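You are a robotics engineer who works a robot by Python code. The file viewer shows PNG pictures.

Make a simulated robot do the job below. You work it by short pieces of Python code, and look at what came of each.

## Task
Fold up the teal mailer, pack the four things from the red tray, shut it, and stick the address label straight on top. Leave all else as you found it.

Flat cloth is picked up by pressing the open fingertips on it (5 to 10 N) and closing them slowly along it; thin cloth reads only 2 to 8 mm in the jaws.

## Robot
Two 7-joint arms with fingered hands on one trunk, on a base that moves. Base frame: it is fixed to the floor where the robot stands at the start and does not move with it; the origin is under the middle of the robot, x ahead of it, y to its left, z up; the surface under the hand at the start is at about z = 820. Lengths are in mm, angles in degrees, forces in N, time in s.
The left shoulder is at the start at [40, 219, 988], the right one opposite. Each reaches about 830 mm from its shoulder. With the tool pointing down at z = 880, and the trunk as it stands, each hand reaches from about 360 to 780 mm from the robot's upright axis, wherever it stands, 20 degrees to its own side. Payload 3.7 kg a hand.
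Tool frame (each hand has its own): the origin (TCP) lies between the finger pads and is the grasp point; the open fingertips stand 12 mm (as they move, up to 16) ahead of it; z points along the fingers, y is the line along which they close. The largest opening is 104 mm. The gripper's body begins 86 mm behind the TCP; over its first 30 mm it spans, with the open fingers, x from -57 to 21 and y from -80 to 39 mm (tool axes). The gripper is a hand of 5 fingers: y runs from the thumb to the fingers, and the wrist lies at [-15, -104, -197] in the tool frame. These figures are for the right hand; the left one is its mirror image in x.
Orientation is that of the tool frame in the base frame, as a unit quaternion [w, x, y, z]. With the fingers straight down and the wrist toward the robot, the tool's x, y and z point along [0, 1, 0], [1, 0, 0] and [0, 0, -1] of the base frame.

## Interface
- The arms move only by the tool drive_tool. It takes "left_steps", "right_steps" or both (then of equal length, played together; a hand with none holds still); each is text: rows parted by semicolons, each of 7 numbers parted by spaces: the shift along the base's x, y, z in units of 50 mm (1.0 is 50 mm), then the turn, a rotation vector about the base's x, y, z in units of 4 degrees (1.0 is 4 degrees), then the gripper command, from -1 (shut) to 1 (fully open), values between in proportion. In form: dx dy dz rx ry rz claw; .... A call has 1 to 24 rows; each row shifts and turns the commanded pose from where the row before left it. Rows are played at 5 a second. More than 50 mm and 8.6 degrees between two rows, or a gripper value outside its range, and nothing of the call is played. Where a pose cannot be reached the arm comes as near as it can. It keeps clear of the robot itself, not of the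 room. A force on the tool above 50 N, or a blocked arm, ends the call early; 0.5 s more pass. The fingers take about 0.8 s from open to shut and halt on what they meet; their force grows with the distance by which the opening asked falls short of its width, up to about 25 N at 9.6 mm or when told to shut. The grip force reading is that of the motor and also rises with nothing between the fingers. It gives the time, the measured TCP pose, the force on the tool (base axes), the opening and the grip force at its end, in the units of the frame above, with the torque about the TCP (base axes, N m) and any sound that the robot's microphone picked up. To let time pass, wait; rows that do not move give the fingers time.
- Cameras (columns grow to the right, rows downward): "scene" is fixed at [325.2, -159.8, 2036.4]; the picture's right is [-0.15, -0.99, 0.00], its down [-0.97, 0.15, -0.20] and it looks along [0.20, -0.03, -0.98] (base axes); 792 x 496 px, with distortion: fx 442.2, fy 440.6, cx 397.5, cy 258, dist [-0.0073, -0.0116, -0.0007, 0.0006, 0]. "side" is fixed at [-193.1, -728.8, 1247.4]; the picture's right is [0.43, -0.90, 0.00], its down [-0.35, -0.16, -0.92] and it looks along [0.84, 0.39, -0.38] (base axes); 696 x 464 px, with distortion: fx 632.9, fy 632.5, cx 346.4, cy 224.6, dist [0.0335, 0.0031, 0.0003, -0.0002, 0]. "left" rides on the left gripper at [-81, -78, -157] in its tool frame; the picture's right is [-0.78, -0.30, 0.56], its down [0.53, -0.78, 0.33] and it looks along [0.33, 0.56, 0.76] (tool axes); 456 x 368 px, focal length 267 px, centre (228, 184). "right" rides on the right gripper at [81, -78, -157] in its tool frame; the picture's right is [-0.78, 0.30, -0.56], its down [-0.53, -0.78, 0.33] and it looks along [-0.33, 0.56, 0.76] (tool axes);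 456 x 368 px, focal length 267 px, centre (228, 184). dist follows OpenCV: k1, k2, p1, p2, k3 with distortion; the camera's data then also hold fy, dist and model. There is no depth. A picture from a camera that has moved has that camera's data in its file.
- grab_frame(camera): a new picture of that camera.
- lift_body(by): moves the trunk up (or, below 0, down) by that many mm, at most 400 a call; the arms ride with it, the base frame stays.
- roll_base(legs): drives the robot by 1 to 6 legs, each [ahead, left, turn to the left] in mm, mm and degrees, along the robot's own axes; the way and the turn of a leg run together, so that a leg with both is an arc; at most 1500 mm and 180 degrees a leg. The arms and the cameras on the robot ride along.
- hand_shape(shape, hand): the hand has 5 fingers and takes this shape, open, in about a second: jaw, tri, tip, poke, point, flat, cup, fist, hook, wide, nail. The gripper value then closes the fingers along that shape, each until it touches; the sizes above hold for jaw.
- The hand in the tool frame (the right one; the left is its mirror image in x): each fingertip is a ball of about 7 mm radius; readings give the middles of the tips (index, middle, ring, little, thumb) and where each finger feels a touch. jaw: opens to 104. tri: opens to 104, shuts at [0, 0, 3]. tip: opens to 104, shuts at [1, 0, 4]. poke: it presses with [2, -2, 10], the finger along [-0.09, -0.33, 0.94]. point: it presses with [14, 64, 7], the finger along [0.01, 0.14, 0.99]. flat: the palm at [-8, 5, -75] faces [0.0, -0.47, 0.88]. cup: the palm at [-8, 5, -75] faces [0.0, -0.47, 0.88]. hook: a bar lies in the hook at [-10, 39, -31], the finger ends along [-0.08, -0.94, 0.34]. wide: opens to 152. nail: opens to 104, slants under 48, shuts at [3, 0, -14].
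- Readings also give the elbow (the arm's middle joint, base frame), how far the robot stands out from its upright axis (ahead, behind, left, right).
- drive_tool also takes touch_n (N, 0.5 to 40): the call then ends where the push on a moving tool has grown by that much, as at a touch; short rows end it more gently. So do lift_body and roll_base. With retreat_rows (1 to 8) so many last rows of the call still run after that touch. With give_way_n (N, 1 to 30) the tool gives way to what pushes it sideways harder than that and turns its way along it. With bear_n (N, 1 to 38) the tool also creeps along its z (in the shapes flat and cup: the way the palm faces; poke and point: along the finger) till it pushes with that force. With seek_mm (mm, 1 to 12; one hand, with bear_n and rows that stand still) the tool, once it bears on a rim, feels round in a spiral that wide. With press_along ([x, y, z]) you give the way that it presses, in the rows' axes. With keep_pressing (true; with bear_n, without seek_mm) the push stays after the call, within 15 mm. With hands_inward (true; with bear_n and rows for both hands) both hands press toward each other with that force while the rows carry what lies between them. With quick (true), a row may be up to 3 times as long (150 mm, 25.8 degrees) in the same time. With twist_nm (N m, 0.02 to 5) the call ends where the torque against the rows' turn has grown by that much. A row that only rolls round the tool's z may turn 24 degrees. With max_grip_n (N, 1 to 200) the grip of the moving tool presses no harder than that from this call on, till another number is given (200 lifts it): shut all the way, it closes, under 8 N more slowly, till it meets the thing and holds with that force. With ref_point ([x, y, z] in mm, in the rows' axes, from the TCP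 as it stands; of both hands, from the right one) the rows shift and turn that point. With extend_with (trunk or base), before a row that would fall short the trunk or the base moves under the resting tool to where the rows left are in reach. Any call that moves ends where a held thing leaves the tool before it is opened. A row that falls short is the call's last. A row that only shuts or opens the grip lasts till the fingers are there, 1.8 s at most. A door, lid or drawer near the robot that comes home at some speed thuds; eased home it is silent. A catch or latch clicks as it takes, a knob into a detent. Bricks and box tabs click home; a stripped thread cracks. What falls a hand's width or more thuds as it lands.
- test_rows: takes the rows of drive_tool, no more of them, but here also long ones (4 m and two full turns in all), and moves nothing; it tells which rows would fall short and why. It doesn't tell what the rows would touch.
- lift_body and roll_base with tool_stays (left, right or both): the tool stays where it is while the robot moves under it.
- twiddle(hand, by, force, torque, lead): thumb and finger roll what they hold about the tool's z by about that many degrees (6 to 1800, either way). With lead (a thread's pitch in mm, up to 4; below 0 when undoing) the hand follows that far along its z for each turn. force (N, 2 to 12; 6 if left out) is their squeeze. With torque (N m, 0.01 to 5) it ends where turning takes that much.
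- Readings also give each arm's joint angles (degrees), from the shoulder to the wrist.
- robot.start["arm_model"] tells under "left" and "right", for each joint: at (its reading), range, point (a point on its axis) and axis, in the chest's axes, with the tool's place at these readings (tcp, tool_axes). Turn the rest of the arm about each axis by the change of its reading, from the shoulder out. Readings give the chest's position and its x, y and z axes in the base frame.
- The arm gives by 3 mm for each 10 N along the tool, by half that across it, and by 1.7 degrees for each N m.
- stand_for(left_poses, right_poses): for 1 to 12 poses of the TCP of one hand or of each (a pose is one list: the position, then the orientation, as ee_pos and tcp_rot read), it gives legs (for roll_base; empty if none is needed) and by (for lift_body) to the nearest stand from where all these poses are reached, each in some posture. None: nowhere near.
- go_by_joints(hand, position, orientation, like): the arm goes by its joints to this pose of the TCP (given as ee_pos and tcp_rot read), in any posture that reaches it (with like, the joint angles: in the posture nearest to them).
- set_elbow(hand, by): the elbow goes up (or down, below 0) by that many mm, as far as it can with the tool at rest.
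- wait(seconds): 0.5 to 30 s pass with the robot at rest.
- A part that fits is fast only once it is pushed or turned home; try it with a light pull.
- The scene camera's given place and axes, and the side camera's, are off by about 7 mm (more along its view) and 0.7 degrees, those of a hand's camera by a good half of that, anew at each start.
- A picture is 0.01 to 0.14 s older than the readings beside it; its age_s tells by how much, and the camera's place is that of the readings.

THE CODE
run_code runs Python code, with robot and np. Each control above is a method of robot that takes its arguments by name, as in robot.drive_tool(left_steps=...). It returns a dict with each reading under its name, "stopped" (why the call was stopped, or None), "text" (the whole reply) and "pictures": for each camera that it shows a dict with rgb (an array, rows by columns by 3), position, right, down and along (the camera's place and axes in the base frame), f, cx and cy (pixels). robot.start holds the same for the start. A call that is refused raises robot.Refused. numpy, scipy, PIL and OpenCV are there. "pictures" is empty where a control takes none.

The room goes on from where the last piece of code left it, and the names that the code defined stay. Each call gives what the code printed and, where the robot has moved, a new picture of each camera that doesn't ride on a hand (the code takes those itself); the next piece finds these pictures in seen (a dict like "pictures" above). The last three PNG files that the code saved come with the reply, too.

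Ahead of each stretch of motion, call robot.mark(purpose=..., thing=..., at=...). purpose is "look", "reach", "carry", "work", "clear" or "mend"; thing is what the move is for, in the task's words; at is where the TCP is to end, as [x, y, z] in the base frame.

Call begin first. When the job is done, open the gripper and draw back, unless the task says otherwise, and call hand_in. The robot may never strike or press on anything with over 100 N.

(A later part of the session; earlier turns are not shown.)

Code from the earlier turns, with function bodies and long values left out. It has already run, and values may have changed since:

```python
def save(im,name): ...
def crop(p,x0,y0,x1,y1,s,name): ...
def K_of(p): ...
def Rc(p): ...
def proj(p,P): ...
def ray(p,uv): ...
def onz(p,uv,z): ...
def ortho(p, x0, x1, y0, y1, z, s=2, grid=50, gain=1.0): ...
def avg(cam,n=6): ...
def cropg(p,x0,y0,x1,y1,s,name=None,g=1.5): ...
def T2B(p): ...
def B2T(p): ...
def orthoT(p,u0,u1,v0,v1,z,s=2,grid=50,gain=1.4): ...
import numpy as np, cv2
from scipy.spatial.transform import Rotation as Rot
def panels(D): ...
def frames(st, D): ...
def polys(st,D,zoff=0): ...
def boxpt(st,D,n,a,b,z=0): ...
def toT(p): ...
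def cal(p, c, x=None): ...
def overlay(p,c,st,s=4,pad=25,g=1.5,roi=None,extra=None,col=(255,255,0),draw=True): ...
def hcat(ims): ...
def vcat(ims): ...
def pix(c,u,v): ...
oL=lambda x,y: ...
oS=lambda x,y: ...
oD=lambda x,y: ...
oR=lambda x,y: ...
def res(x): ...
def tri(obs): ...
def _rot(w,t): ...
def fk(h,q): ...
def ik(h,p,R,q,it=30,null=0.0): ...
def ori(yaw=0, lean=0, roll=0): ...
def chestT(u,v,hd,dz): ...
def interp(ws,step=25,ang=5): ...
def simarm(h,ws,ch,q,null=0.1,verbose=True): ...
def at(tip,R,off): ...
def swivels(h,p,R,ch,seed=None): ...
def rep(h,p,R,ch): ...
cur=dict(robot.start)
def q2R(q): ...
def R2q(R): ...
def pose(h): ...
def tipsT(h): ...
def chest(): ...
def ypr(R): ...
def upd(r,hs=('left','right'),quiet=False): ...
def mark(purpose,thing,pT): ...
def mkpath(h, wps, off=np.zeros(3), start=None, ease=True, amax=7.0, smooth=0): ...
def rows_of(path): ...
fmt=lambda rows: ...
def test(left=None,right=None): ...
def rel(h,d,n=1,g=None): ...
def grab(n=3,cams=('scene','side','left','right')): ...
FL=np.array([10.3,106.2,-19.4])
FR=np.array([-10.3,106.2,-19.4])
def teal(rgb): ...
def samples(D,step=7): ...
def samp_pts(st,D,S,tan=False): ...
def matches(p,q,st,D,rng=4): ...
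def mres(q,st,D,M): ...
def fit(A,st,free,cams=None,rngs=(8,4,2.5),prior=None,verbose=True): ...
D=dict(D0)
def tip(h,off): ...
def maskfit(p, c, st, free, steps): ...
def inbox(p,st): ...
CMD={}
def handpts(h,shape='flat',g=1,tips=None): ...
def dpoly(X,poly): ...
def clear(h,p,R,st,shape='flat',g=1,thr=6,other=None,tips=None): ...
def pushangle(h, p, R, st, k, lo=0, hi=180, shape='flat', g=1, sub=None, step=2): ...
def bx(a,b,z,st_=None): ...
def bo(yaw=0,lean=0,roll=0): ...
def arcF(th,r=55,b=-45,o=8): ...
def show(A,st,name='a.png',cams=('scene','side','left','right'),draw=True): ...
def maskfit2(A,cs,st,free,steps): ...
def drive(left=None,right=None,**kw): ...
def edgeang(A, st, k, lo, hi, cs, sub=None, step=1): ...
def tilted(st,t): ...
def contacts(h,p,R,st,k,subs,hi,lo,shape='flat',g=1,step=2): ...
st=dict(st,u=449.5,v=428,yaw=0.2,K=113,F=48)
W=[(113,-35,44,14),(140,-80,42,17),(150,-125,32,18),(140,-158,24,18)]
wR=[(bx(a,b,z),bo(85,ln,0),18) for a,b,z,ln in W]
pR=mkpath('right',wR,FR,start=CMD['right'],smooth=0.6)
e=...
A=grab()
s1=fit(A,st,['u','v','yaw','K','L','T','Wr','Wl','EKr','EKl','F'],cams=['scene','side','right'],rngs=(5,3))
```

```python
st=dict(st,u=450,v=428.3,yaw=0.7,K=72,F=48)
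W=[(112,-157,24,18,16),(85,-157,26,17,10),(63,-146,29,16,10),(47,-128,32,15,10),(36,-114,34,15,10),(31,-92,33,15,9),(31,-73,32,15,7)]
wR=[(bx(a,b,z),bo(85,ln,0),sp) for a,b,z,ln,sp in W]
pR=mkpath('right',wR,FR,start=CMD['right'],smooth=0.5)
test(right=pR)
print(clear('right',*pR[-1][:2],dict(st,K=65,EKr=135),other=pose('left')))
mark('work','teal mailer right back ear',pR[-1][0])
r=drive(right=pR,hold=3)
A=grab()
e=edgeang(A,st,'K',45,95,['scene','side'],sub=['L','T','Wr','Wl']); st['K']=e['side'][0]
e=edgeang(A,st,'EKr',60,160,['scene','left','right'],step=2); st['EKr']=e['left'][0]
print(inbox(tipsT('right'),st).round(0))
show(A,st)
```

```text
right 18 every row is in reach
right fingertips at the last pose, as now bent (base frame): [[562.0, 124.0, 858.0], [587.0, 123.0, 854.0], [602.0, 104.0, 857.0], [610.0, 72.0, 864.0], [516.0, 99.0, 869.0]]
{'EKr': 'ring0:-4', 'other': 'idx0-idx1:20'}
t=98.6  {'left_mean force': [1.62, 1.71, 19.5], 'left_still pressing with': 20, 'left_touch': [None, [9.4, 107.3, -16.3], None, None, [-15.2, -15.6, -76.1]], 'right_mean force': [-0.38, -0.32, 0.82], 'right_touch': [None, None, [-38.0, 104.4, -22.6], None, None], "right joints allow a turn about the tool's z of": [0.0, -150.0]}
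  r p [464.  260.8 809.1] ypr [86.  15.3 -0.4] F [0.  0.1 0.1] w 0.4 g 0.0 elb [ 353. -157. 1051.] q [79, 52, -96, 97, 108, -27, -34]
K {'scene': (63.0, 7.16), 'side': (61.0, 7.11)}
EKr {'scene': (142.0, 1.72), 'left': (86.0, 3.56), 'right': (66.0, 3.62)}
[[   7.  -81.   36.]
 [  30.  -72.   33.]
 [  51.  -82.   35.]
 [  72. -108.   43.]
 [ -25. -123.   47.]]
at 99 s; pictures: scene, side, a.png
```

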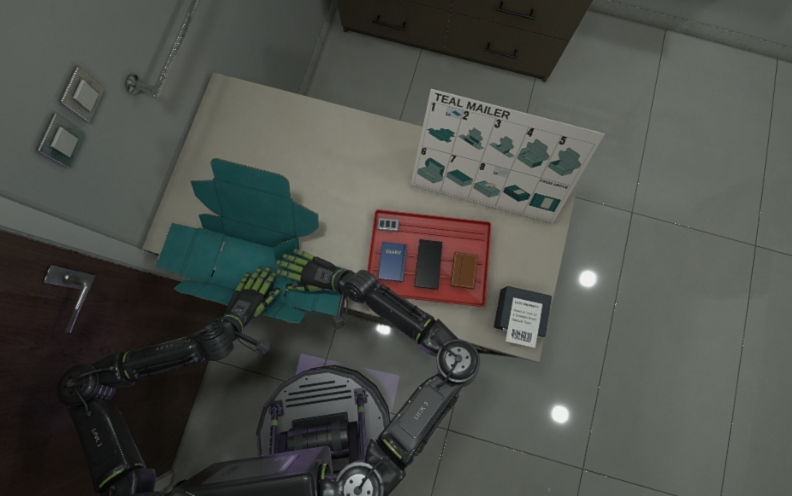

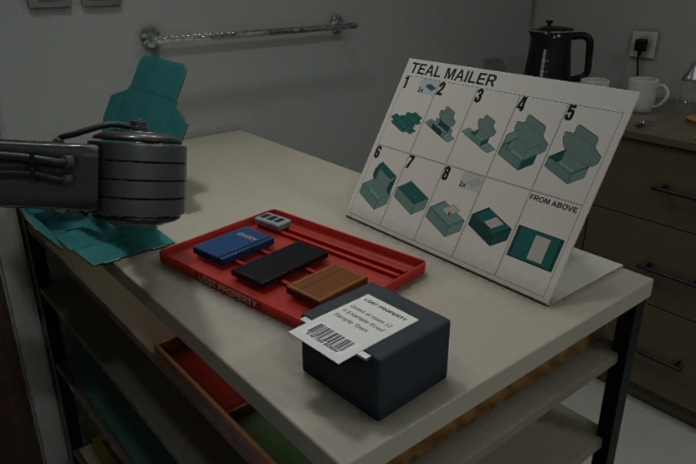

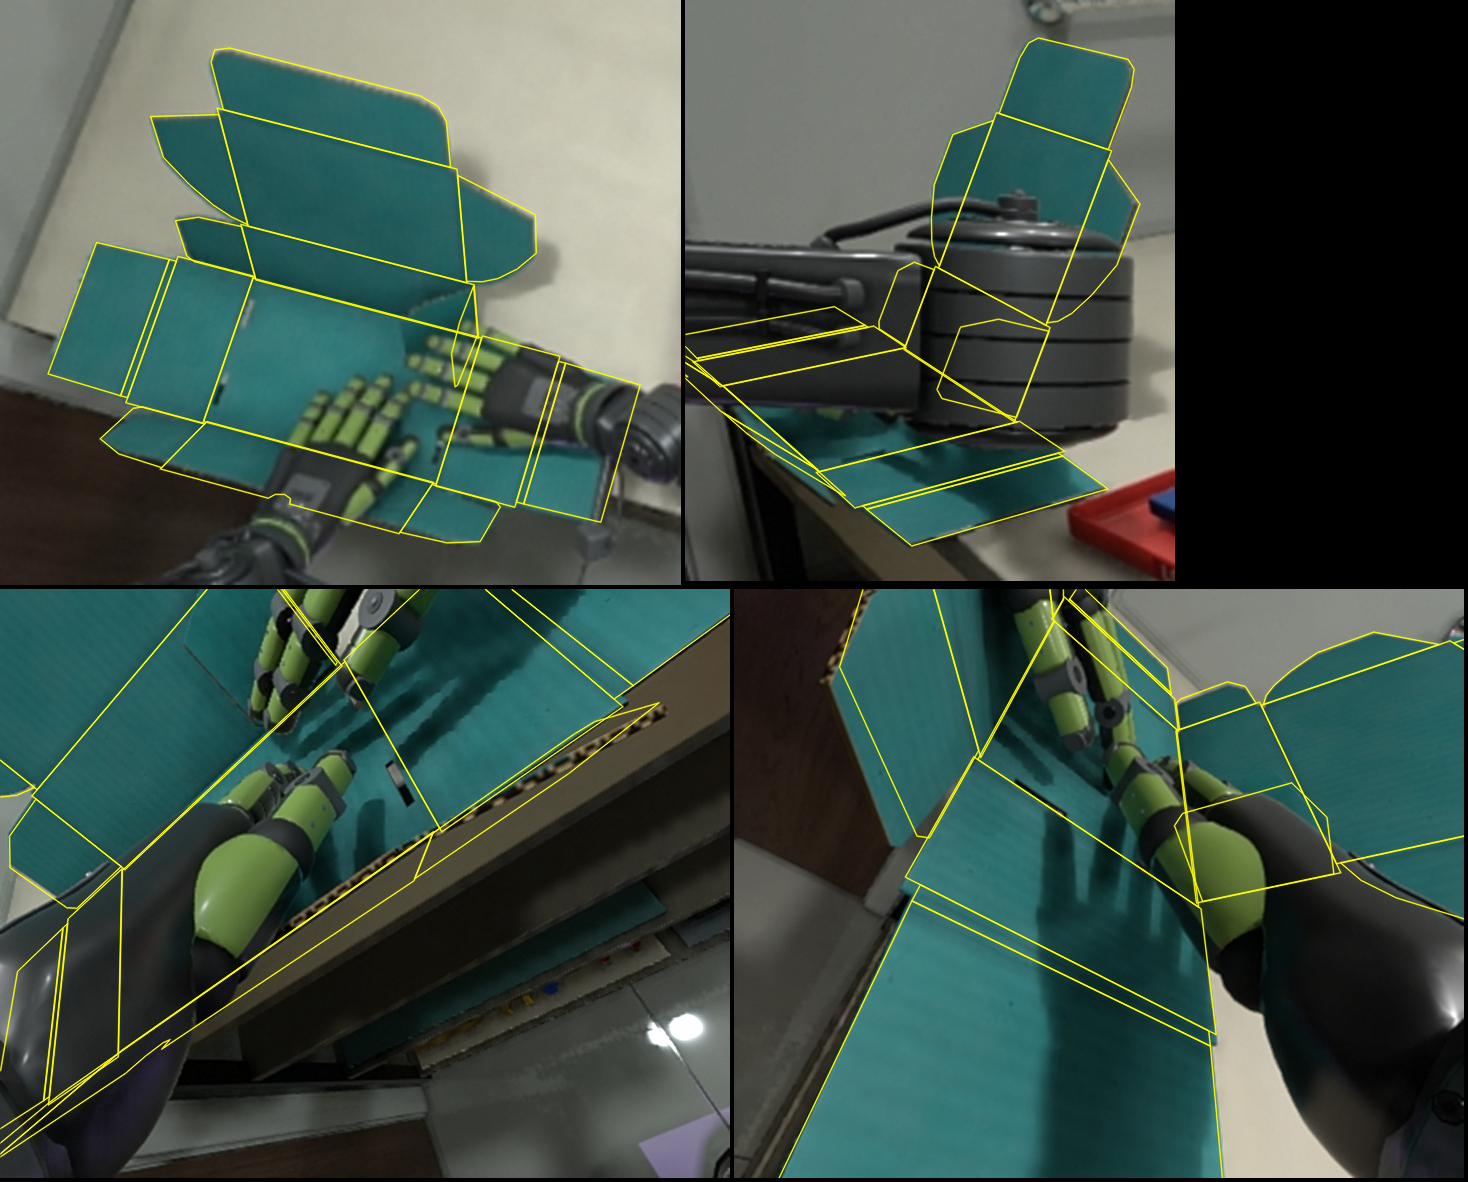

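```python
st.update(K=62,EKr=80,F=52)
wR=[(bx(22,-130,36),bo(85,15),22),(bx(0,-198,42),bo(82,15),30),(bx(-120,-205,38),bo(72,15),32),(bx(-138,-175,28),bo(70,15),24),(bx(-138,-143,24),bo(70,15),16)]
pR=mkpath('right',wR,FR,start=CMD['right'],smooth=0.6)
t0=tip('left',FL)
wL=[(t0+[0,0,48],None,14),(bx(8,55,60),ori(0,-27),20),(bx(8,62,44),ori(0,-29),12)]
pL=mkpath('left',wL,FL,smooth=0.5); pL=[pL[0]]*3+pL[1:]
test(right=pR,left=pL)
for i in range(0,max(len(pL),len(pR)),2):
    l=pL[min(i,len(pL)-1)]; rr=pR[min(i,len(pR)-1)]
    print(i,clear('left',l[0],l[1],st,thr=3),clear('right',rr[0],rr[1],st,thr=8,other=l[:2]))
mark('reach','teal mailer right front ear',pR[-1][0])
r=drive(left=pL,right=pR); CMD['left']=None
print(inbox(tip('left',FL),st).round(0))
r=drive(left=rel('left',[0,0,0],8),bear_n=20,press_along=[0,0,-1],keep_pressing=True)
A=grab()
st=fit(A,st,['u','v','yaw','K','F'],cams=['scene','side'],rngs=(5,3))
e=edgeang(A,st,'F',40,90,['scene','left','right'],sub=['F','EFr','EFl'])
e=edgeang(A,st,'EKr',50,120,['scene','left','right','side'],step=2)
print(inbox(tipsT('left'),st).round(0))
show(A,st)
```

```text
left 13 every row is in reach
left fingertips at the last pose, as now bent (base frame): [[596.0, 240.0, 856.0], [611.0, 259.0, 846.0], [616.0, 280.0, 853.0], [615.0, 305.0, 875.0], [566.0, 223.0, 896.0]]
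right 14 right hand would fall short: row 10, 11 (row 10: joint 4 at its end (1 is at the shoulder); short by 4.0 mm and 0.0 degrees; the last pose is in reach with the trunk moved by 50.0 mm; with extend_with the robot looks for a place from which the rows are in reach)
right fingertips at the last pose, as now bent (base frame): [[380.0, 135.0, 850.0], [404.0, 128.0, 846.0], [414.0, 105.0, 848.0], [413.0, 73.0, 856.0], [329.0, 123.0, 861.0]]
0 {'base': 'mid0:-3', 'table': 'mid0:-1'} {'EKr': 'ring3:-7', 'other': 'idx0-idx1:21'}
2 {'base': 'mid0:-3', 'table': 'mid0:-1'} {'EKr': 'ring0:-6', 'other': 'idx0-thumb0:37'}
4 {} {}
6 {} {}
8 {} {}
10 {} {}
12 {} {}
14 {} {}
t=101.3  {'right hand out of reach, approached as far as the arm can': 'row 10 (row 10: joint 4 at its end (1 is at the shoulder); short by 4.0 mm and 0.0 degrees)', "left joints allow a turn about the tool's z of": [100.0, -120.0], "right joints allow a turn about the tool's z of": [0.0, 0.0]}
  l p [344.9 452.  888.2] ypr [ -0.2 -26.4  -0.1] F [-0.3  0.4 -0.5] w 95.9 g 0.1 elb [  93.  626. 1086.] q [89, 30, -84, 91, 83, -87, 37]
  r p [297.7 138.8 812.8] ypr [72.6 15.1  0. ] F [-1.2  0.4  0.5] w 0.4 g 0.0 elb [ 232. -287. 1068.] q [73, 85, -104, 144, 34, -25, 36]
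[[-1. 34. 36.]]
t=103.3  {'left_mean force': [-1.4, 0.61, 3.73], 'left_still pressing with': 20, 'left_touch': [None, [11.4, 109.3, -16.9], None, None, None], 'right_mean force': [-0.14, -0.13, -0.11], "left joints allow a turn about the tool's z of": [100.0, -120.0]}
  l p [344.6 450.1 852.8] ypr [  0.1 -24.1   0. ] F [-4.7  0.3 12.2] w 95.9 g 0.1 elb [  85.  635. 1065.] q [85, 31, -86, 93, 78, -82, 38]
u=428.4(0.3) v=425.9(0.4) yaw=-2.1(0.1) K=60.0(0.1) F=81.4(2.5) {'scene': (190, 0.23), 'side': (144, 0.59)}
F {'scene': (59.0, 1.71), 'left': (61.0, 2.65), 'right': (40.0, 1.47)}
code29:22: RuntimeWarning: divide by zero encountered in scalar divide
  sc=np.array(sc); res[c]=(float(angs[sc.argmax()]),round(float(sc.max()/np.median(sc)),2))
EKr {'scene': (76.0, 1.7), 'left': (104.0, inf), 'right': (66.0, 10.56), 'side': (70.0, 1.15)}
[[ 13.  14.  15.]
 [ 21.  37.   5.]
 [ 13.  57.  12.]
 [ -3.  79.  32.]
 [-12. -16.  49.]]
at 103 s; pictures: scene, side, a.png
```

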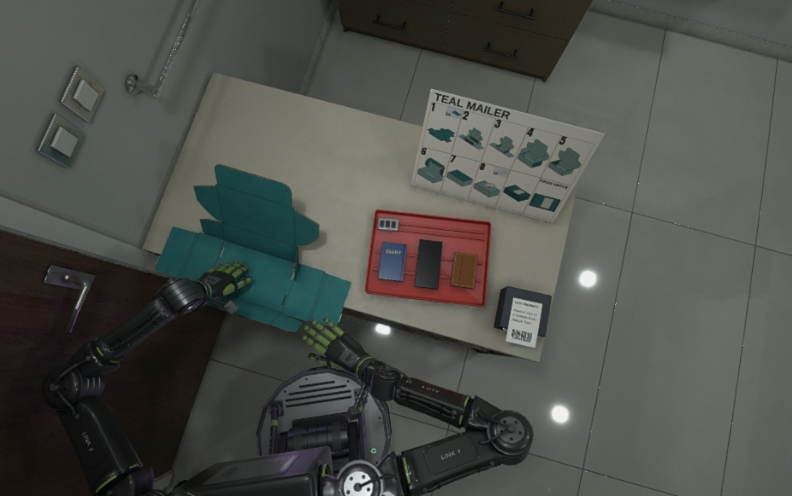

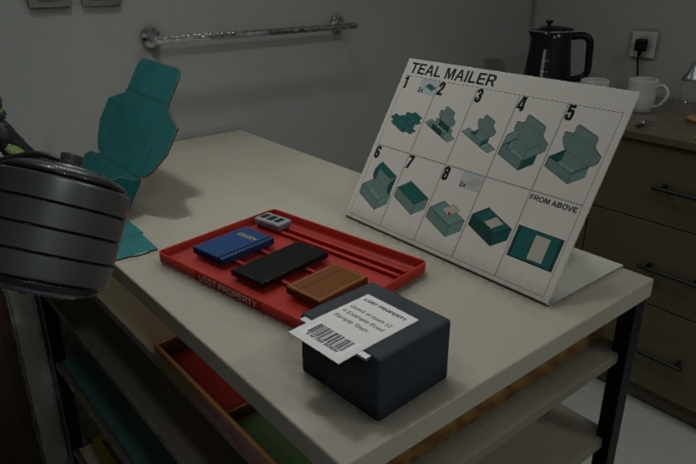

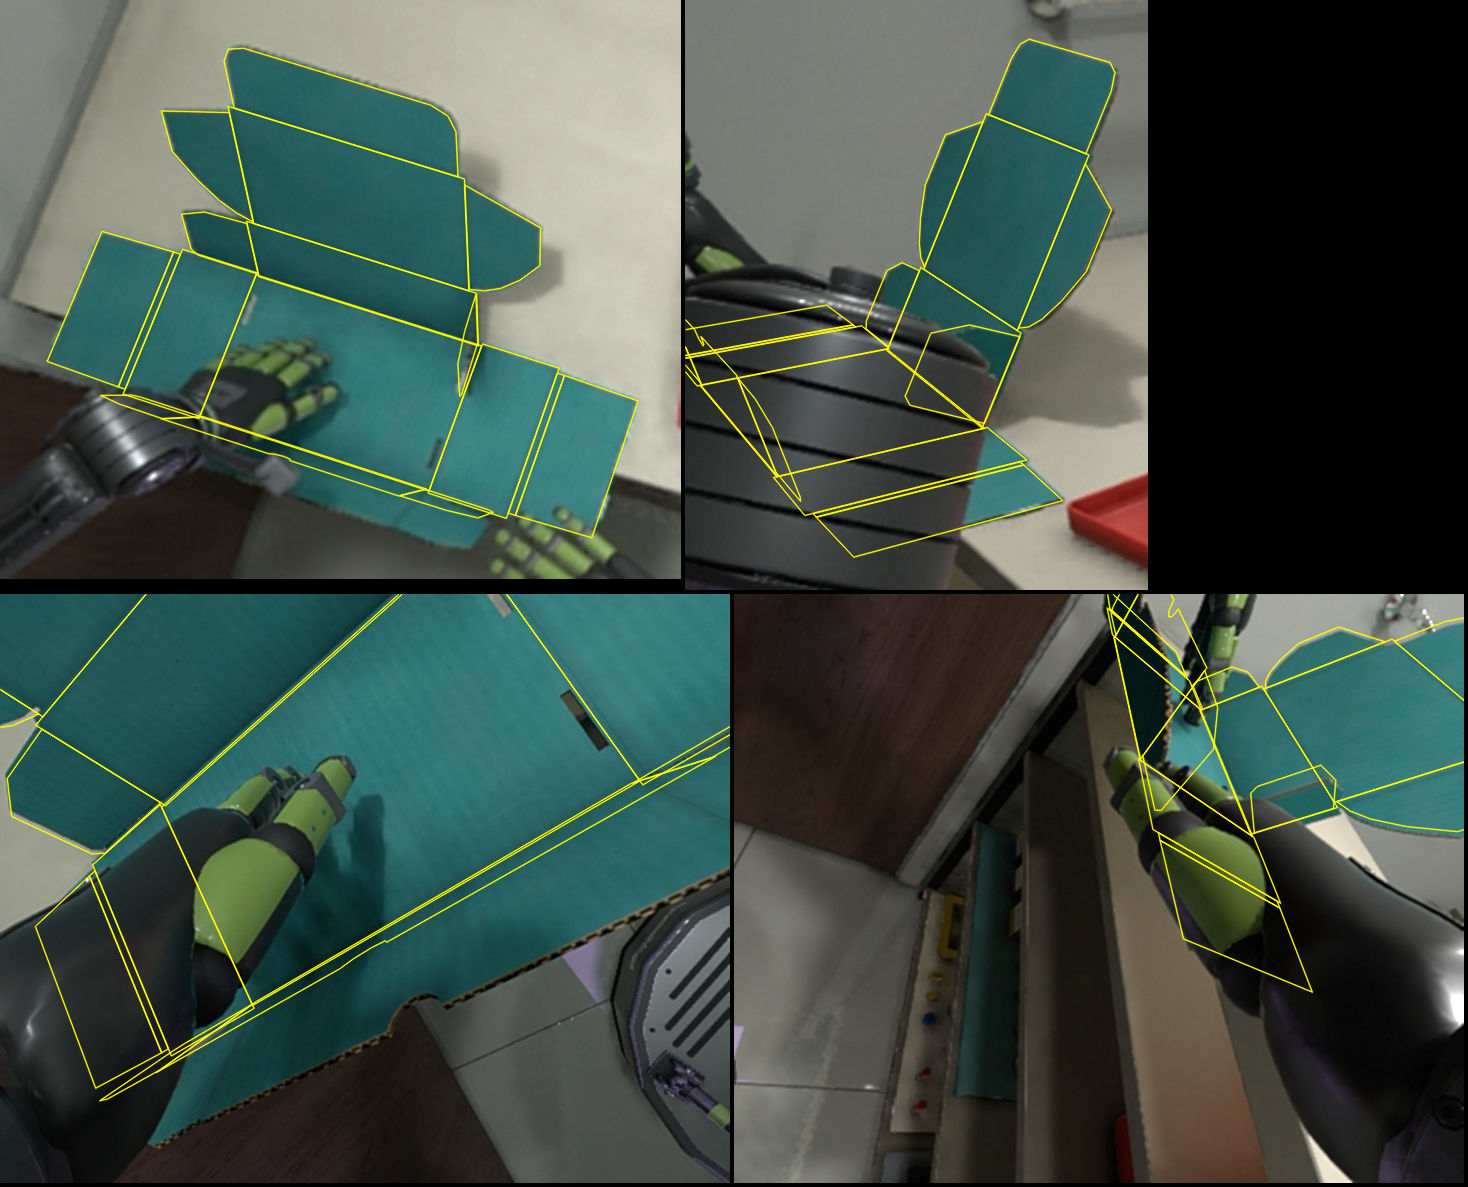

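```python
def ok(left=None,right=None):
    kw={}
    P={h:p for h,p in(('left',left),('right',right)) if p is not None}
    n=max(len(p) for p in P.values())
    for h,p in P.items():
        p=p+[p[-1]]*(n-len(p)); k=int(np.ceil((n-1)/23))
        idx=list(range(0,n,k)); idx+=[n-1] if idx[-1]!=n-1 else []
        kw[h+'_steps']=fmt(rows_of([p[i] for i in idx]))
    t=robot.test_rows(**kw)['text']
    if 'every row is in reach' not in t: print('TEST',t[:500]); return False
    return True
st.update(F=60,EKr=78); CMD['right']=None
W=[(-138,-192,30,16),(-143,-168,24,14),(-138,-151,23,12),(-117,-151,23,11),(-94,-148,27,10),(-74,-138,32,10),(-57,-122,35,10),(-45,-110,35,10),(-35,-92,34,9),(-33,-70,33,7)]
wR=[(bx(a,b,z),bo(91,15,0),sp) for a,b,z,sp in W]
print(inbox(tipsT('right'),st).round(0))
pR=mkpath('right',wR,FR,smooth=0.5)
print([clear('right',p,R,st,thr=4) for p,R,g in pR[:8]])
if ok(right=pR):
    mark('work','teal mailer right front ear',pR[-1][0])
    r=drive(right=pR,hold=3)
    A=grab()
    st=fit(A,st,['u','v','yaw','K'],cams=['scene','side'],rngs=(5,3))
    e=edgeang(A,st,'F',40,90,['scene','left'],sub=['F','EFl']); st['F']=e['left'][0]
    e=edgeang(A,st,'EFr',100,170,['scene','left'],step=2); st['EFr']=e['left'][0]
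    print(inbox(tipsT('right'),st).round(0))
    show(A,st,cams=('scene','left'))
```

```text
[[-111. -206.   40.]
 [ -87. -201.   37.]
 [ -68. -216.   42.]
 [ -53. -245.   47.]
 [-150. -242.   51.]]
[{}, {}, {}, {}, {}, {}, {}, {'EFr': 'lit0:4'}]
t=109.7  {'left_mean force': [10.72, 7.87, 19.3], 'left_still pressing with': 20, 'left_touch': [None, [12.2, 110.7, -19.9], None, None, None], 'right_mean force': [-13.86, -11.81, -2.36], 'right_touch': [None, None, [-23.4, 103.2, -21.9], [-50.7, 75.6, -39.0], None], "right joints allow a turn about the tool's z of": [0.0, 0.0]}
  r p [377.9 255.7 804.8] ypr [90.2 15.2 -0.4] F [ -7.3 -17.2  -2.5] w 0.4 g 0.0 elb [ 345. -171. 1053.] q [82, 56, -103, 114, 90, -22, -15]
u=457.1(0.8) v=450.5(2.8) yaw=-3.5(0.2) K=62.3(0.3) {'scene': (41, 1.08), 'side': (70, 0.44)}
F {'scene': (90.0, 1.77), 'left': (68.0, 1.92)}
EFr {'scene': (170.0, 5.11), 'left': (150.0, 4.06)}
[[ -84. -114.   32.]
 [ -65. -101.   30.]
 [ -52. -111.   29.]
 [ -16. -132.   40.]
 [-110. -160.   43.]]
at 110 s; pictures: scene, side, a.png
```

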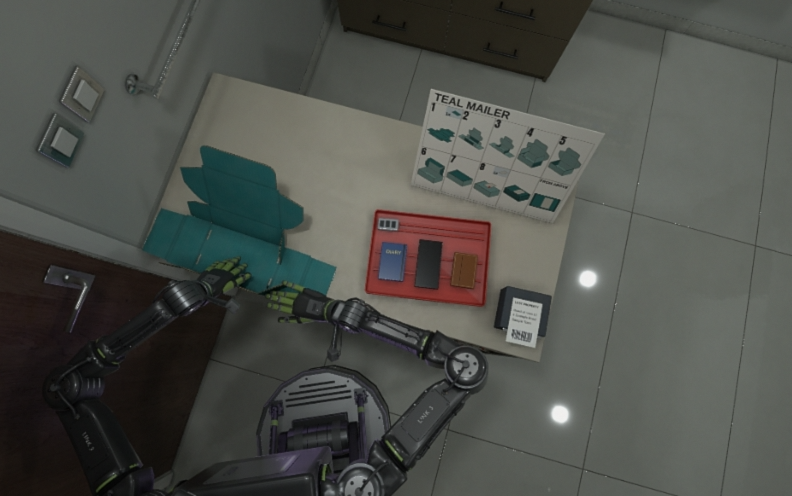

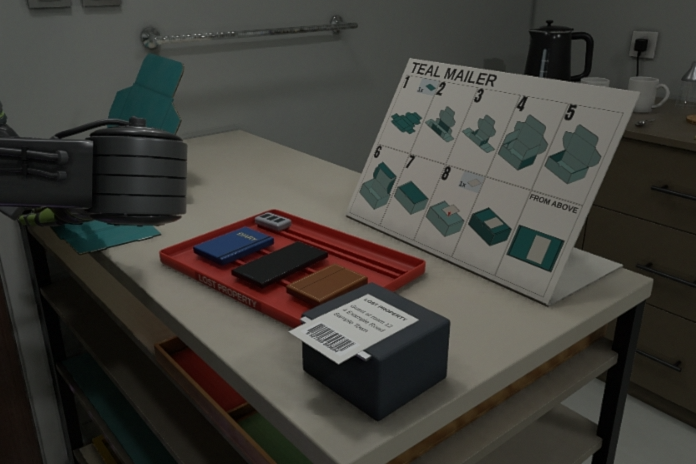

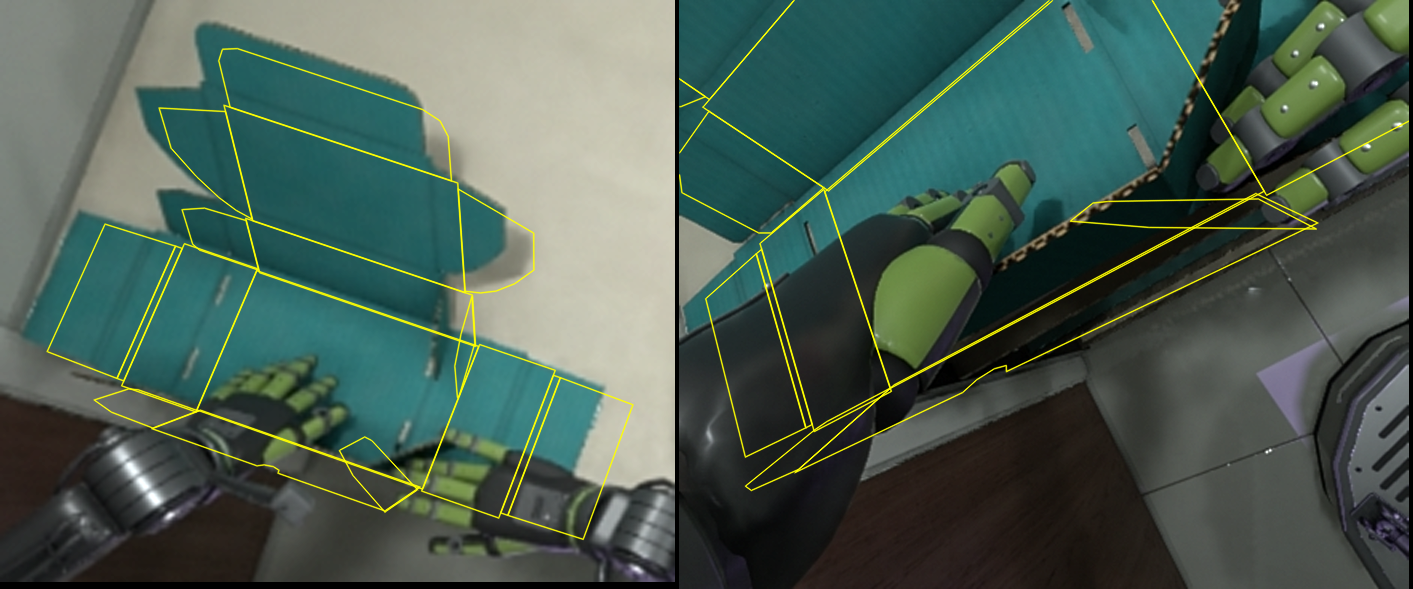

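```python
s1=maskfit2(A,['scene','side'],dict(st,u=455,v=480,F=100,EFr=40),['u','v','yaw','K'],[8,8,3,4])
s1=fit(A,s1,['u','v','z','yaw','pitch','roll','K'],cams=['scene','side'],rngs=(5,3))
e=edgeang(A,s1,'F',70,130,['scene','left','right'],sub=['F','EFl']); s1['F']=e['left'][0]
e=edgeang(A,s1,'EFr',0,100,['scene','left','right'],step=2); s1['EFr']=e['left'][0]
print(inbox(tipsT('right'),s1).round(0),inbox(tipsT('left'),s1).round(0))
show(A,s1)
```

```text
u=464.2(0.4) v=479.6(0.5) z=823.2(0.8) yaw=-3.3(0.1) pitch=1.7(0.7) roll=-0.2(0.1) K=62.2(0.7) {'scene': (209, 0.23), 'side': (85, 0.23)}
F {'scene': (88.0, 2.83), 'left': (75.0, 1.81), 'right': (83.0, 1.54)}
EFr {'scene': (36.0, 4.0), 'left': (0.0, 2.23), 'right': (96.0, 4.27)}
[[ -91. -143.   28.]
 [ -72. -130.   27.]
 [ -59. -140.   26.]
 [ -23. -161.   38.]
 [-117. -189.   37.]] [[-12. -30.   6.]
 [  0.  -4.   4.]
 [-13.  16.   9.]
 [-32.  35.  27.]
 [-36. -62.  43.]]
at 110 s; pictures: a.png
```

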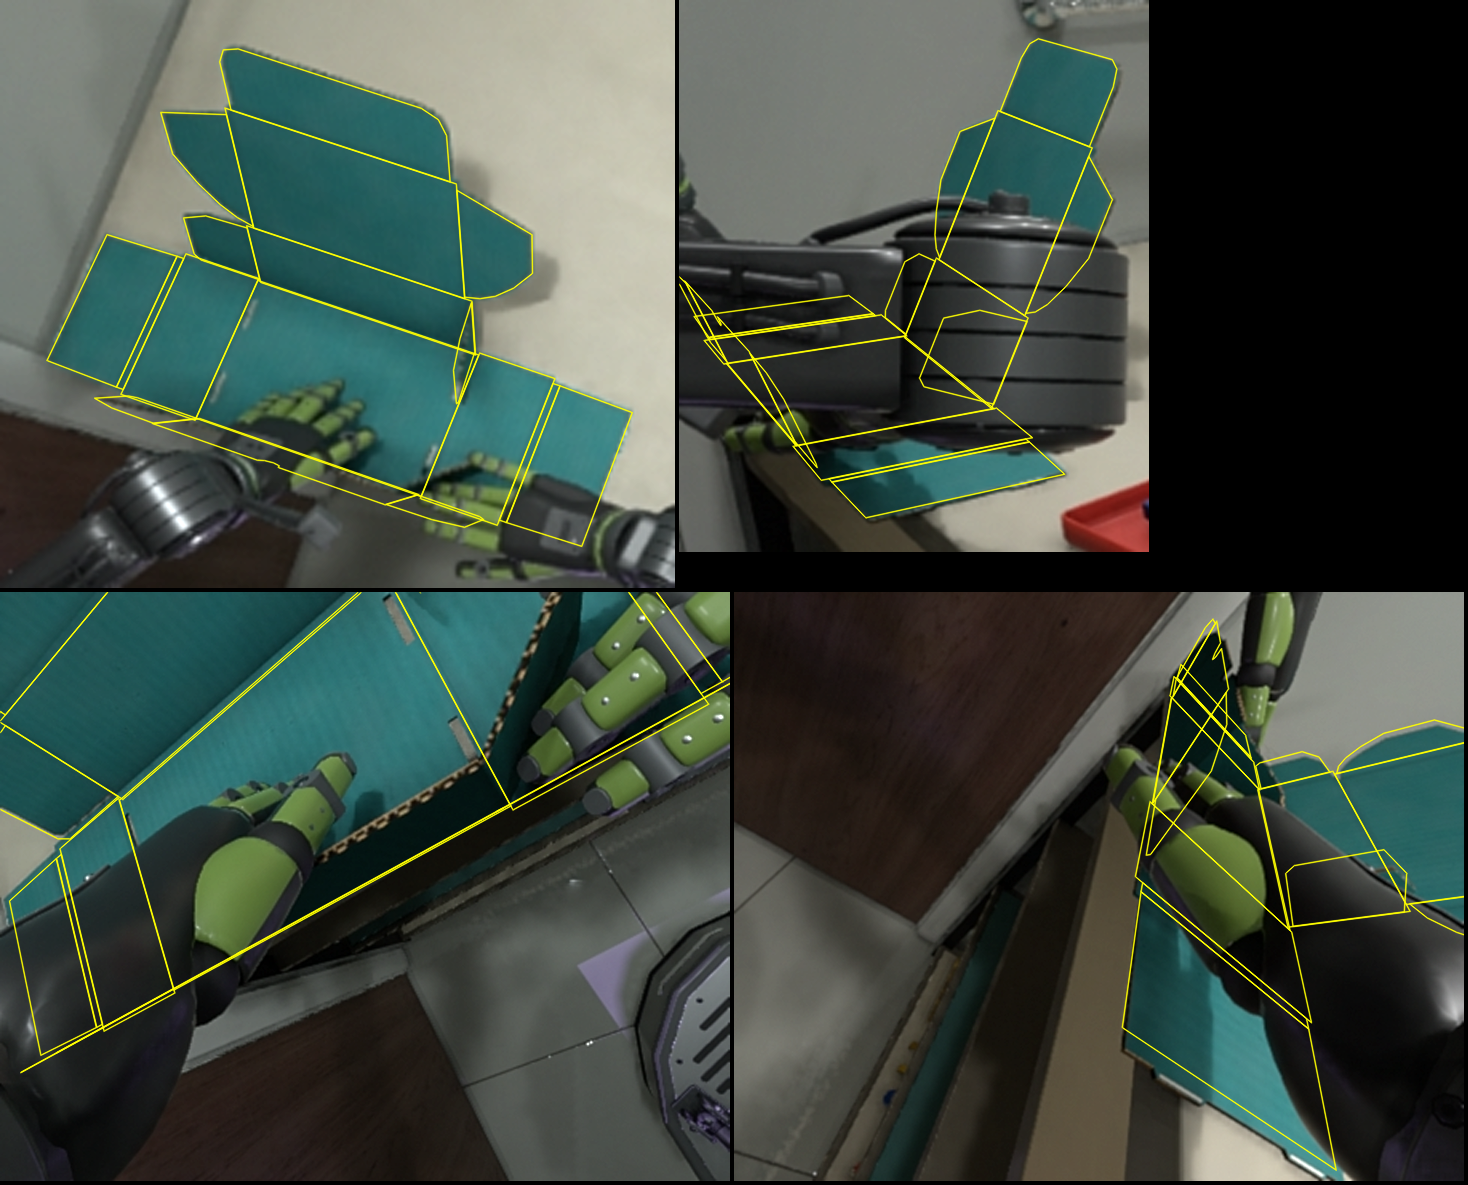

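```python
from scipy.optimize import minimize
PN=panels(D)
def fframes(st,need):
    M={}; T=np.eye(4); T[:3,:3]=_rot([0,0,1],np.radians(st.get('yaw',0))); T[:3,3]=[st['u'],st['v'],st['z']]; M['base']=T
    def get(n):
        if n in M: return M[n]
        par,pt,ax,_=PN[n]; R=_rot([ax[0],ax[1],0],np.radians(st.get(n,0))); p=np.array([pt[0],pt[1],-1.]); H=np.eye(4); H[:3,:3]=R; H[:3,3]=p-R@p
        M[n]=get(par)@H; return M[n]
    for n in need: get(n)
    return M
POLY={n:np.array(PN[n][3],float) for n in PN}
def d2poly(P,poly):
    A=poly; B=np.roll(poly,-1,0); E=B-A; W=P[:,None]-A[None]; t=np.clip((W*E).sum(2)/(E*E).sum(1),0,1); d=np.linalg.norm(W-t[...,None]*E,axis=2).min(1)
    c=((A[None,:,1]>P[:,None,1])!=(B[None,:,1]>P[:,None,1]))&(P[:,None,0]<A[None,:,0]+(P[:,None,1]-A[None,:,1])*E[None,:,0]/np.where(E[None,:,1]==0,1e-9,E[None,:,1]))
    return np.where(c.sum(1)%2==1,0,d)
def pdist(X,M,n):
    Y=(X-M[n][:3,3])@M[n][:3,:3]; return np.hypot(d2poly(Y[:,:2],POLY[n]),Y[:,2]+1)
LEN=dict(F=221,K=221,L=207,T=196,EFr=72,EFl=72,EKr=72,EKl=72,Wr=131,Wl=131,Sr=146,Sl=146,Ur=136,Ul=136,Ir=136,Il=136)
def dense(P,Rr,N):
    P2=[];R2=[];N2=[]
    for i in range(len(P)):
        P2.append(P[i]);R2.append(Rr[i]);N2.append(N[i])
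        if i<44 and i%9<8: P2.append((P[i]+P[i+1])/2);R2.append(Rr[i]);N2.append(N[i])
    return np.array(P2),np.array(R2),N2
def simulate(h,path,st,dofs,rest=None,pan=None,shape='flat',fresh=(),every=1,step=2.5,tips=None,lim=None):
    st=dict(st); rest=dict({k:st.get(k,0) for k in dofs},**(rest or {})); pan=pan or dofs; out=[]; lim=lim or {}
    for j,((p0,r0,g0),(p1,r1,g1)) in enumerate(zip(path[:-1],path[1:])):
        rv=Rot.from_matrix(r1@r0.T).as_rotvec(); n=int(max(1,np.ceil((np.linalg.norm(p1-p0)+100*np.linalg.norm(rv)+26*abs(g1-g0))/step)))
        for i in range(1,n+1):
            P,Rr,N=dense(*handpts(h,shape,g0+(g1-g0)*i/n,tips)); X=p0+(p1-p0)*i/n+P@(Rot.from_rotvec(rv*i/n).as_matrix()@r0).T
            M=fframes(st,pan); near={m:np.where(pdist(X,M,m)-Rr<14)[0] for m in pan}
            def En(x,info=False):
                s=dict(st); s.update(zip(dofs,x)); M=fframes(s,pan); e=0; inf=[]
                for k,v in zip(dofs,x):
                    My=LEN[k]*(1.3 if k in fresh else 0.9); dy=20 if k in fresh else 60; d=abs(v-rest[k])
                    e+=np.pi/180*(0.5*My/dy*d*d if d<dy else My*(d-dy/2)); lo,hi=lim.get(k,(-2,140 if k in'FK' else 175)); e+=2*max(0,lo-v)**2+2*max(0,v-hi)**2
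                for m in pan:
                    if len(near[m]):
                        pen=np.maximum(0,Rr[near[m]]+1-pdist(X[near[m]],M,m)); e+=0.5*4*(pen**2).sum()
                        if info and pen.max()>0.02: inf.append('%s-%s:%.1fN'%(m,N[near[m][pen.argmax()]],4*pen.sum()))
                    if m[0]=='E':
                        z=(M[m]@np.r_[POLY[m][1],-1,1])[2]-st['z']; e+=0.5*10*max(0,-z)**2
                        if info and z<0: inf.append(m+'-floor:%.1fN'%(-10*z))
                return inf if info else e
            x0=np.array([st.get(k,0.) for k in dofs],float)
            o=minimize(En,x0,method='L-BFGS-B',bounds=[(v-7,v+7) for v in x0],options=dict(maxiter=25)); st.update(zip(dofs,map(float,o.x)))
            for k in dofs:
                if k in fresh and st[k]-rest[k]>45: fresh=tuple(f for f in fresh if f!=k)
                if k not in fresh: rest[k]=max(rest[k],st[k]-60)
        if j%every==0 or j==len(path)-2: print(j+1,{k:int(round(st[k])) for k in dofs},En(o.x,True))
    return st,rest
st=dict(s1,z=822,pitch=0,roll=0,F=76,EFr=0,K=62)
def earpath(W,start=None): return mkpath('right',[(bx(a,b,z),bo(yw,ln,rl),sp) for a,b,z,yw,ln,rl,sp in W],FR,smooth=0.5,start=start)
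W=[(-100,-126,22,75,15,0,10),(-80,-122,26,78,15,0,10),(-62,-118,30,82,15,0,10),(-47,-110,32,88,15,0,10),(-37,-92,32,90,15,0,9),(-36,-70,32,90,15,0,7)]
s_=at(bx(-122,-126,22),bo(75,15),FR)
simulate('right',earpath(W,s_),st,['F','EFr'],rest=dict(F=68),fresh=('EFr',),every=1);
```

```text
1 {'F': 71, 'EFr': 4} ['EFr-lit0:0.3N']
2 {'F': 75, 'EFr': 11} ['EFr-lit0:0.8N']
3 {'F': 79, 'EFr': 18} ['EFr-lit0:1.4N']
4 {'F': 81, 'EFr': 27} ['EFr-lit0:1.8N']
5 {'F': 94, 'EFr': 33} ['EFr-ring0:3.5N', 'EFr-floor:0.0N']
6 {'F': 86, 'EFr': 57} ['EFr-mid0:3.8N']
7 {'F': 82, 'EFr': 83} ['EFr-mid0:8.6N']
8 {'F': 66, 'EFr': 98} ['EFr-mid0:2.3N']
9 {'F': 65, 'EFr': 105} ['EFr-mid0:1.8N']
10 {'F': 65, 'EFr': 113} ['EFr-mid0:1.6N']
11 {'F': 65, 'EFr': 120} ['EFr-mid0:1.4N']
12 {'F': 60, 'EFr': 126} ['EFr-idx0:2.3N']
13 {'F': 59, 'EFr': 135} ['EFr-idx0:2.0N']
14 {'F': 59, 'EFr': 143} ['EFr-idx0:1.8N']
15 {'F': 60, 'EFr': 145} ['EFr-idx0:1.7N']
at 110 s; pictures: none, as the robot has not moved
```

```python
W=[(-92,-138,22,52,15,0,11),(-68,-134,25,56,15,0,11),(-48,-129,28,66,15,0,11),(-36,-120,30,78,15,0,11),(-31,-106,31,88,15,0,10),(-32,-88,31,91,15,0,9),(-35,-70,31,91,15,0,7)]
s_=at(bx(-118,-138,22),bo(52,15),FR)
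simulate('right',earpath(W,s_),st,['F','EFr'],rest=dict(F=68),fresh=('EFr',),every=2)
print(inbox(tip('right',FR),st), ypr(pose('right')[1]))
print('cmd',inbox(CMD['right'][0]+CMD['right'][1]@FR,st))
rep('right',*s_,chest())
```

```text
1 {'F': 68, 'EFr': 0} []
3 {'F': 73, 'EFr': 7} ['EFr-ring0:0.7N']
5 {'F': 81, 'EFr': 29} ['EFr-ring0:2.0N']
7 {'F': 73, 'EFr': 67} ['EFr-mid0:2.0N']
9 {'F': 68, 'EFr': 87} ['EFr-mid0:1.5N']
11 {'F': 66, 'EFr': 107} ['EFr-mid0:1.3N']
13 {'F': 64, 'EFr': 124} ['EFr-idx0:1.6N']
15 {'F': 60, 'EFr': 141} ['EFr-idx0:1.8N']
16 {'F': 60, 'EFr': 145} ['EFr-idx0:1.7N']
[[ -69.03344803 -130.75276326   29.49263318]] [90.19093081 15.23910382 -0.35001621]
cmd [[ -64.11251756 -126.41140199   33.        ]]
   right [266. 282. 798.] best q [  68.   34. -104.  141.    7.  -84.   88.] m 3 elb [363. -68. 982.] | lowest elb [ 67. -34. 769.]
at 110 s; pictures: none, as the robot has not moved
```

```python
wR=[(bx(-80,-150,31),bo(90,15),10),(bx(-105,-172,28),bo(80,15),16),(bx(-124,-160,24),bo(66,15),16)]
pR=mkpath('right',wR,FR,start=CMD['right'],smooth=0.5)
t0=tip('left',FL)
wL=[(t0+[0,0,40],None,13),(bx(4,56,50),ori(0,-31),20),(bx(4,60,40),ori(0,-31),12)]
pL=mkpath('left',wL,FL,smooth=0.5)
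if ok(right=pR):
    mark('mend','teal mailer right front ear',pR[-1][0])
    r=drive(right=pR)
    if ok(left=pL):
        r=drive(left=pL); CMD['left']=None
        A=grab(); st=maskfit2(A,['scene','side'],dict(st,F=72),['u','v','yaw','K'],[6,6,2,4])
        st=fit(A,st,['u','v','yaw','K'],cams=['scene','side'],rngs=(5,3))
        e=edgeang(A,st,'F',50,100,['scene','left','right'],sub=['F','EFl']); st['F']=e['left'][0]
        print(inbox(tipsT('left'),st).round(0))
        show(A,st,cams=('scene','left'))
```

```text
t=111.8  {'left_still pressing with': 20, 'left_touch': [None, [2.5, 108.4, -14.3], None, None, None], 'right_touch': [None, None, [-45.9, 84.3, -45.1], [-50.8, 74.8, -35.0], None], "right joints allow a turn about the tool's z of": [10.0, -50.0]}
  r p [279.6 246.6 799.5] ypr [62.9 14.4 -0.3] F [ 2.4  4.3 -0.3] w 0.4 g 0.1 elb [ 318. -170.  966.] q [54, 53, -86, 142, 14, -61, 60]
t=114.1  {"left joints allow a turn about the tool's z of": [60.0, -100.0]}
  l p [362.5 523.  890.1] ypr [ -3.9 -36.3  -2.3] F [-0.4 -0.3 -0.5] w 0.0 g 0.0 elb [ 110.  614. 1090.] q [89, 26, -84, 68, 88, -94, 15]
u=437.9(0.4) v=464.9(0.5) yaw=2.8(0.1) K=60.7(0.1) {'scene': (176, 0.25), 'side': (139, 0.39)}
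F {'scene': (70.0, 2.01), 'left': (74.0, 2.48), 'right': (68.0, 1.39)}
[[ 13.  41.  31.]
 [ 25.  63.  20.]
 [ 23.  85.  29.]
 [ 14. 108.  50.]
 [ -3.  16.  73.]]
at 114 s; pictures: scene, side, a.png
```

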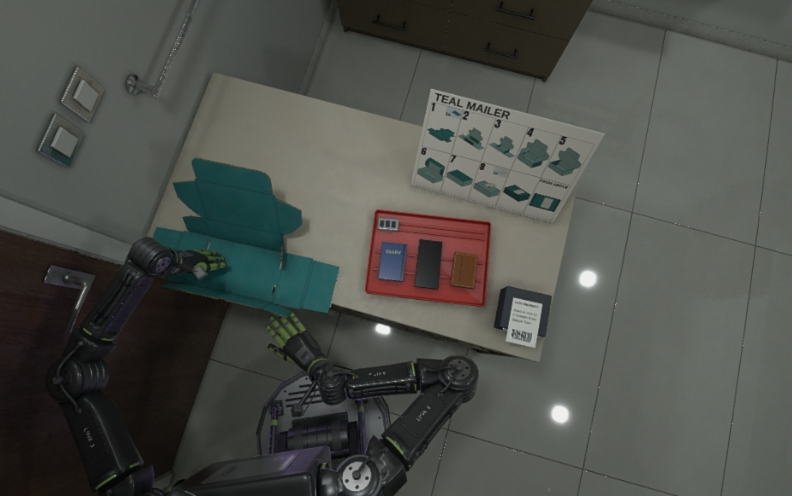

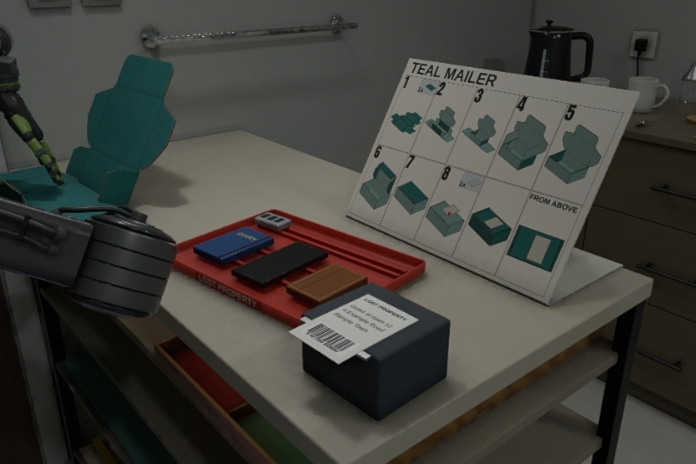

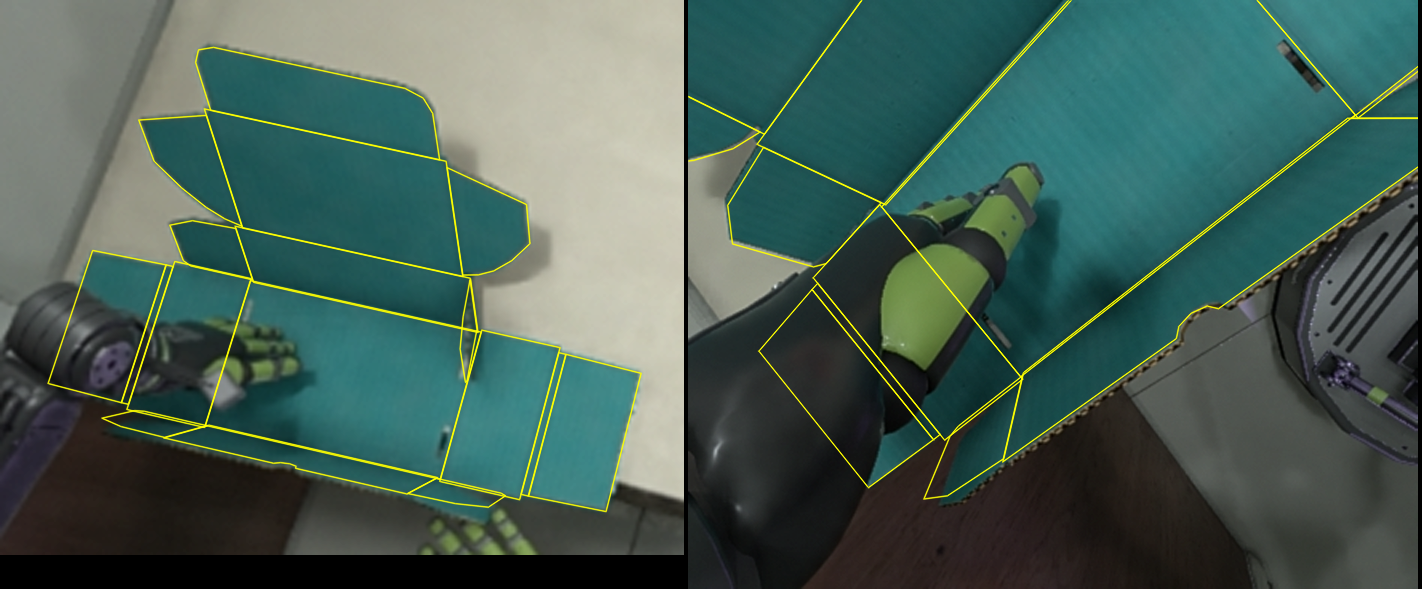

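```python
st['F']=71
print(inbox(tipsT('right'),st).round(0),cur.get('right_touch'),B2T(cur['right_contact_force']),cur['right_fingertips'])
e=edgeang(A,st,'EFr',-30,40,['scene','right'],step=2)
save(hcat([cropg(A['scene'],250,290,330,350,10,None,2),overlay(A['right'],'right',st,2,roi=(0,0,456,368),g=2.2)]),'a.png')
```

```text
[[-137. -132.   27.]
 [-113. -134.   24.]
 [ -98. -153.   28.]
 [ -91. -184.   33.]
 [-184. -155.   38.]] None [ 0.34835954 -0.28043829  0.3       ] [[11.4, 96.2, -25.0], [-10.7, 105.5, -19.8], [-32.7, 98.0, -26.2], [-54.9, 76.7, -36.7], [40.2, 56.1, -46.9]]
EFr {'scene': (-2.0, 2.42), 'right': (-8.0, 1.72)}
at 114 s; pictures: a.png
```

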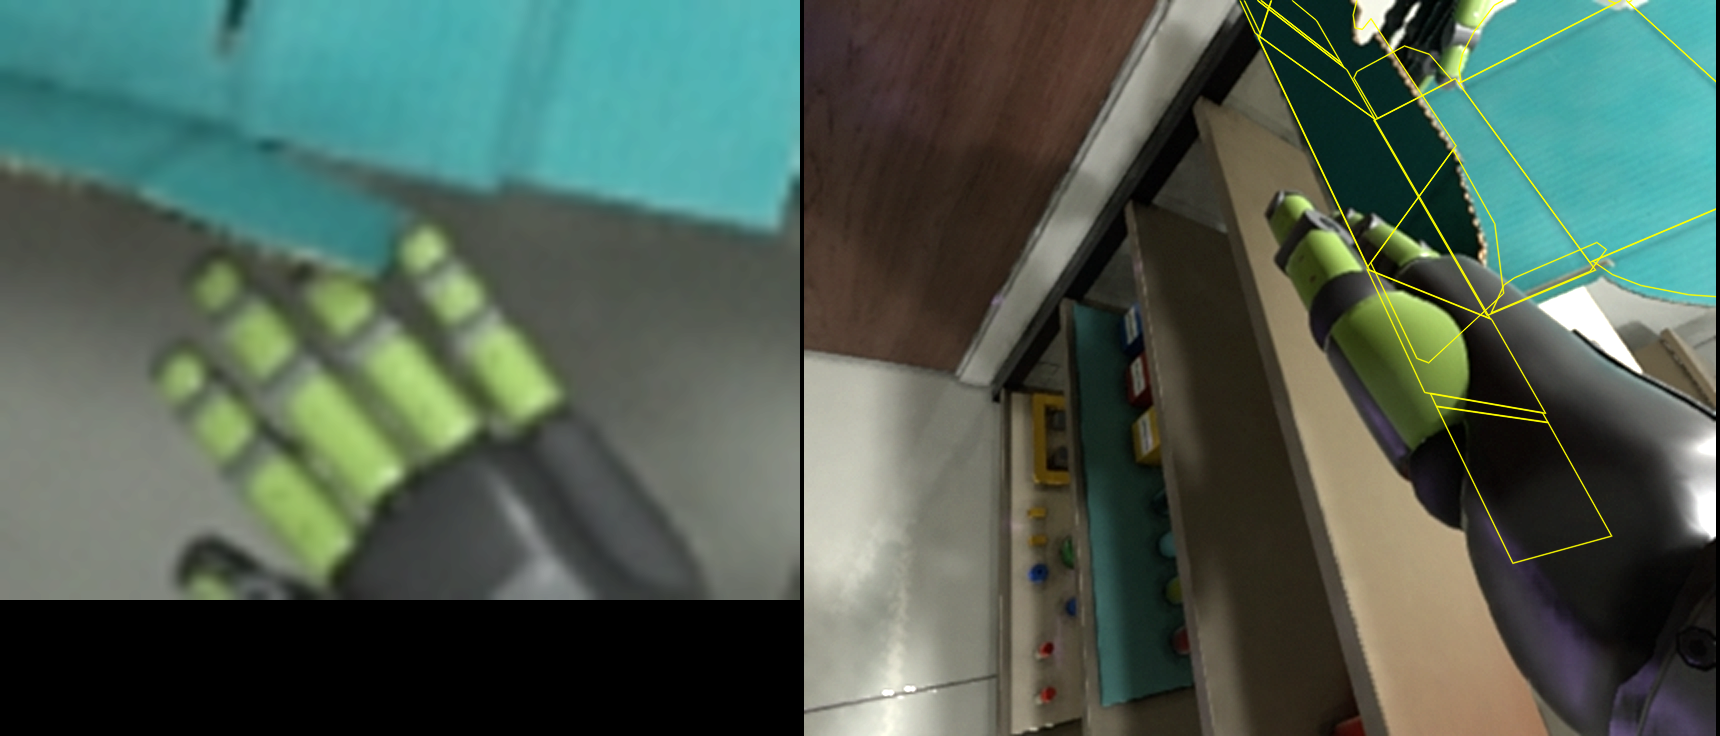

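```python
mark('work','teal mailer right front ear',pose('left')[0]-[0,0,15])
t0=tip('left',FL)
r=drive(left=mkpath('left',[(t0+[-3,-3,-8],ori(0,-36),6)],FL),hold=7,bear_n=20,press_along=[0,0,-1],keep_pressing=True)
A=grab(); st=fit(A,st,['u','v','yaw','K'],cams=['scene','side'],rngs=(5,3)); print(inbox(tipsT('left'),st).round(0))
st['EFr']=-2
W=[(-106,-139,22,59,15,0,8),(-88,-140,23,58,15,0,10),(-66,-138,25,58,15,0,10),(-48,-131,28,66,15,0,10),(-36,-120,30,78,15,0,10),(-31,-106,31,88,15,0,10),(-32,-88,31,91,15,0,9),(-35,-71,31,91,15,0,7)]
pR=earpath(W)
simulate('right',pR,st,['F','EFr'],rest=dict(F=68,EFr=0),fresh=('EFr',),every=2); print(ok(right=pR))
```

```text
t=116.4  {'left_mean force': [-4.93, 2.74, 16.11], 'left_still pressing with': 20, 'left_touch': [None, [10.5, 109.7, -16.2], None, None, None], 'right_mean force': [0.27, -0.26, 0.0], "left joints allow a turn about the tool's z of": [60.0, -100.0]}
  l p [359.3 515.7 868.9] ypr [  0.7 -32.7   0.5] F [-8.   0.3 20.1] w 0.0 g 0.1 elb [ 102.  620. 1078.] q [86, 28, -84, 74, 84, -89, 22]
u=438.1(0.4) v=464.9(0.4) yaw=2.8(0.1) K=60.7(0.1) {'scene': (180, 0.24), 'side': (143, 0.48)}
[[ 14.  39.  14.]
 [ 24.  62.   6.]
 [ 20.  84.  15.]
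 [  9. 106.  36.]
 [ -5.  12.  55.]]
1 {'F': 68, 'EFr': 0} []
3 {'F': 74, 'EFr': 7} ['EFr-ring0:0.7N']
5 {'F': 81, 'EFr': 25} ['EFr-ring0:1.9N']
7 {'F': 75, 'EFr': 56} ['EFr-mid0:1.9N']
9 {'F': 69, 'EFr': 82} ['EFr-mid0:1.6N']
11 {'F': 67, 'EFr': 104} ['EFr-mid0:1.3N']
13 {'F': 65, 'EFr': 122} ['EFr-mid0:1.2N']
15 {'F': 60, 'EFr': 140} ['EFr-idx0:1.8N']
16 {'F': 60, 'EFr': 144} ['EFr-idx0:1.7N']
True
at 116 s; pictures: scene, side
```

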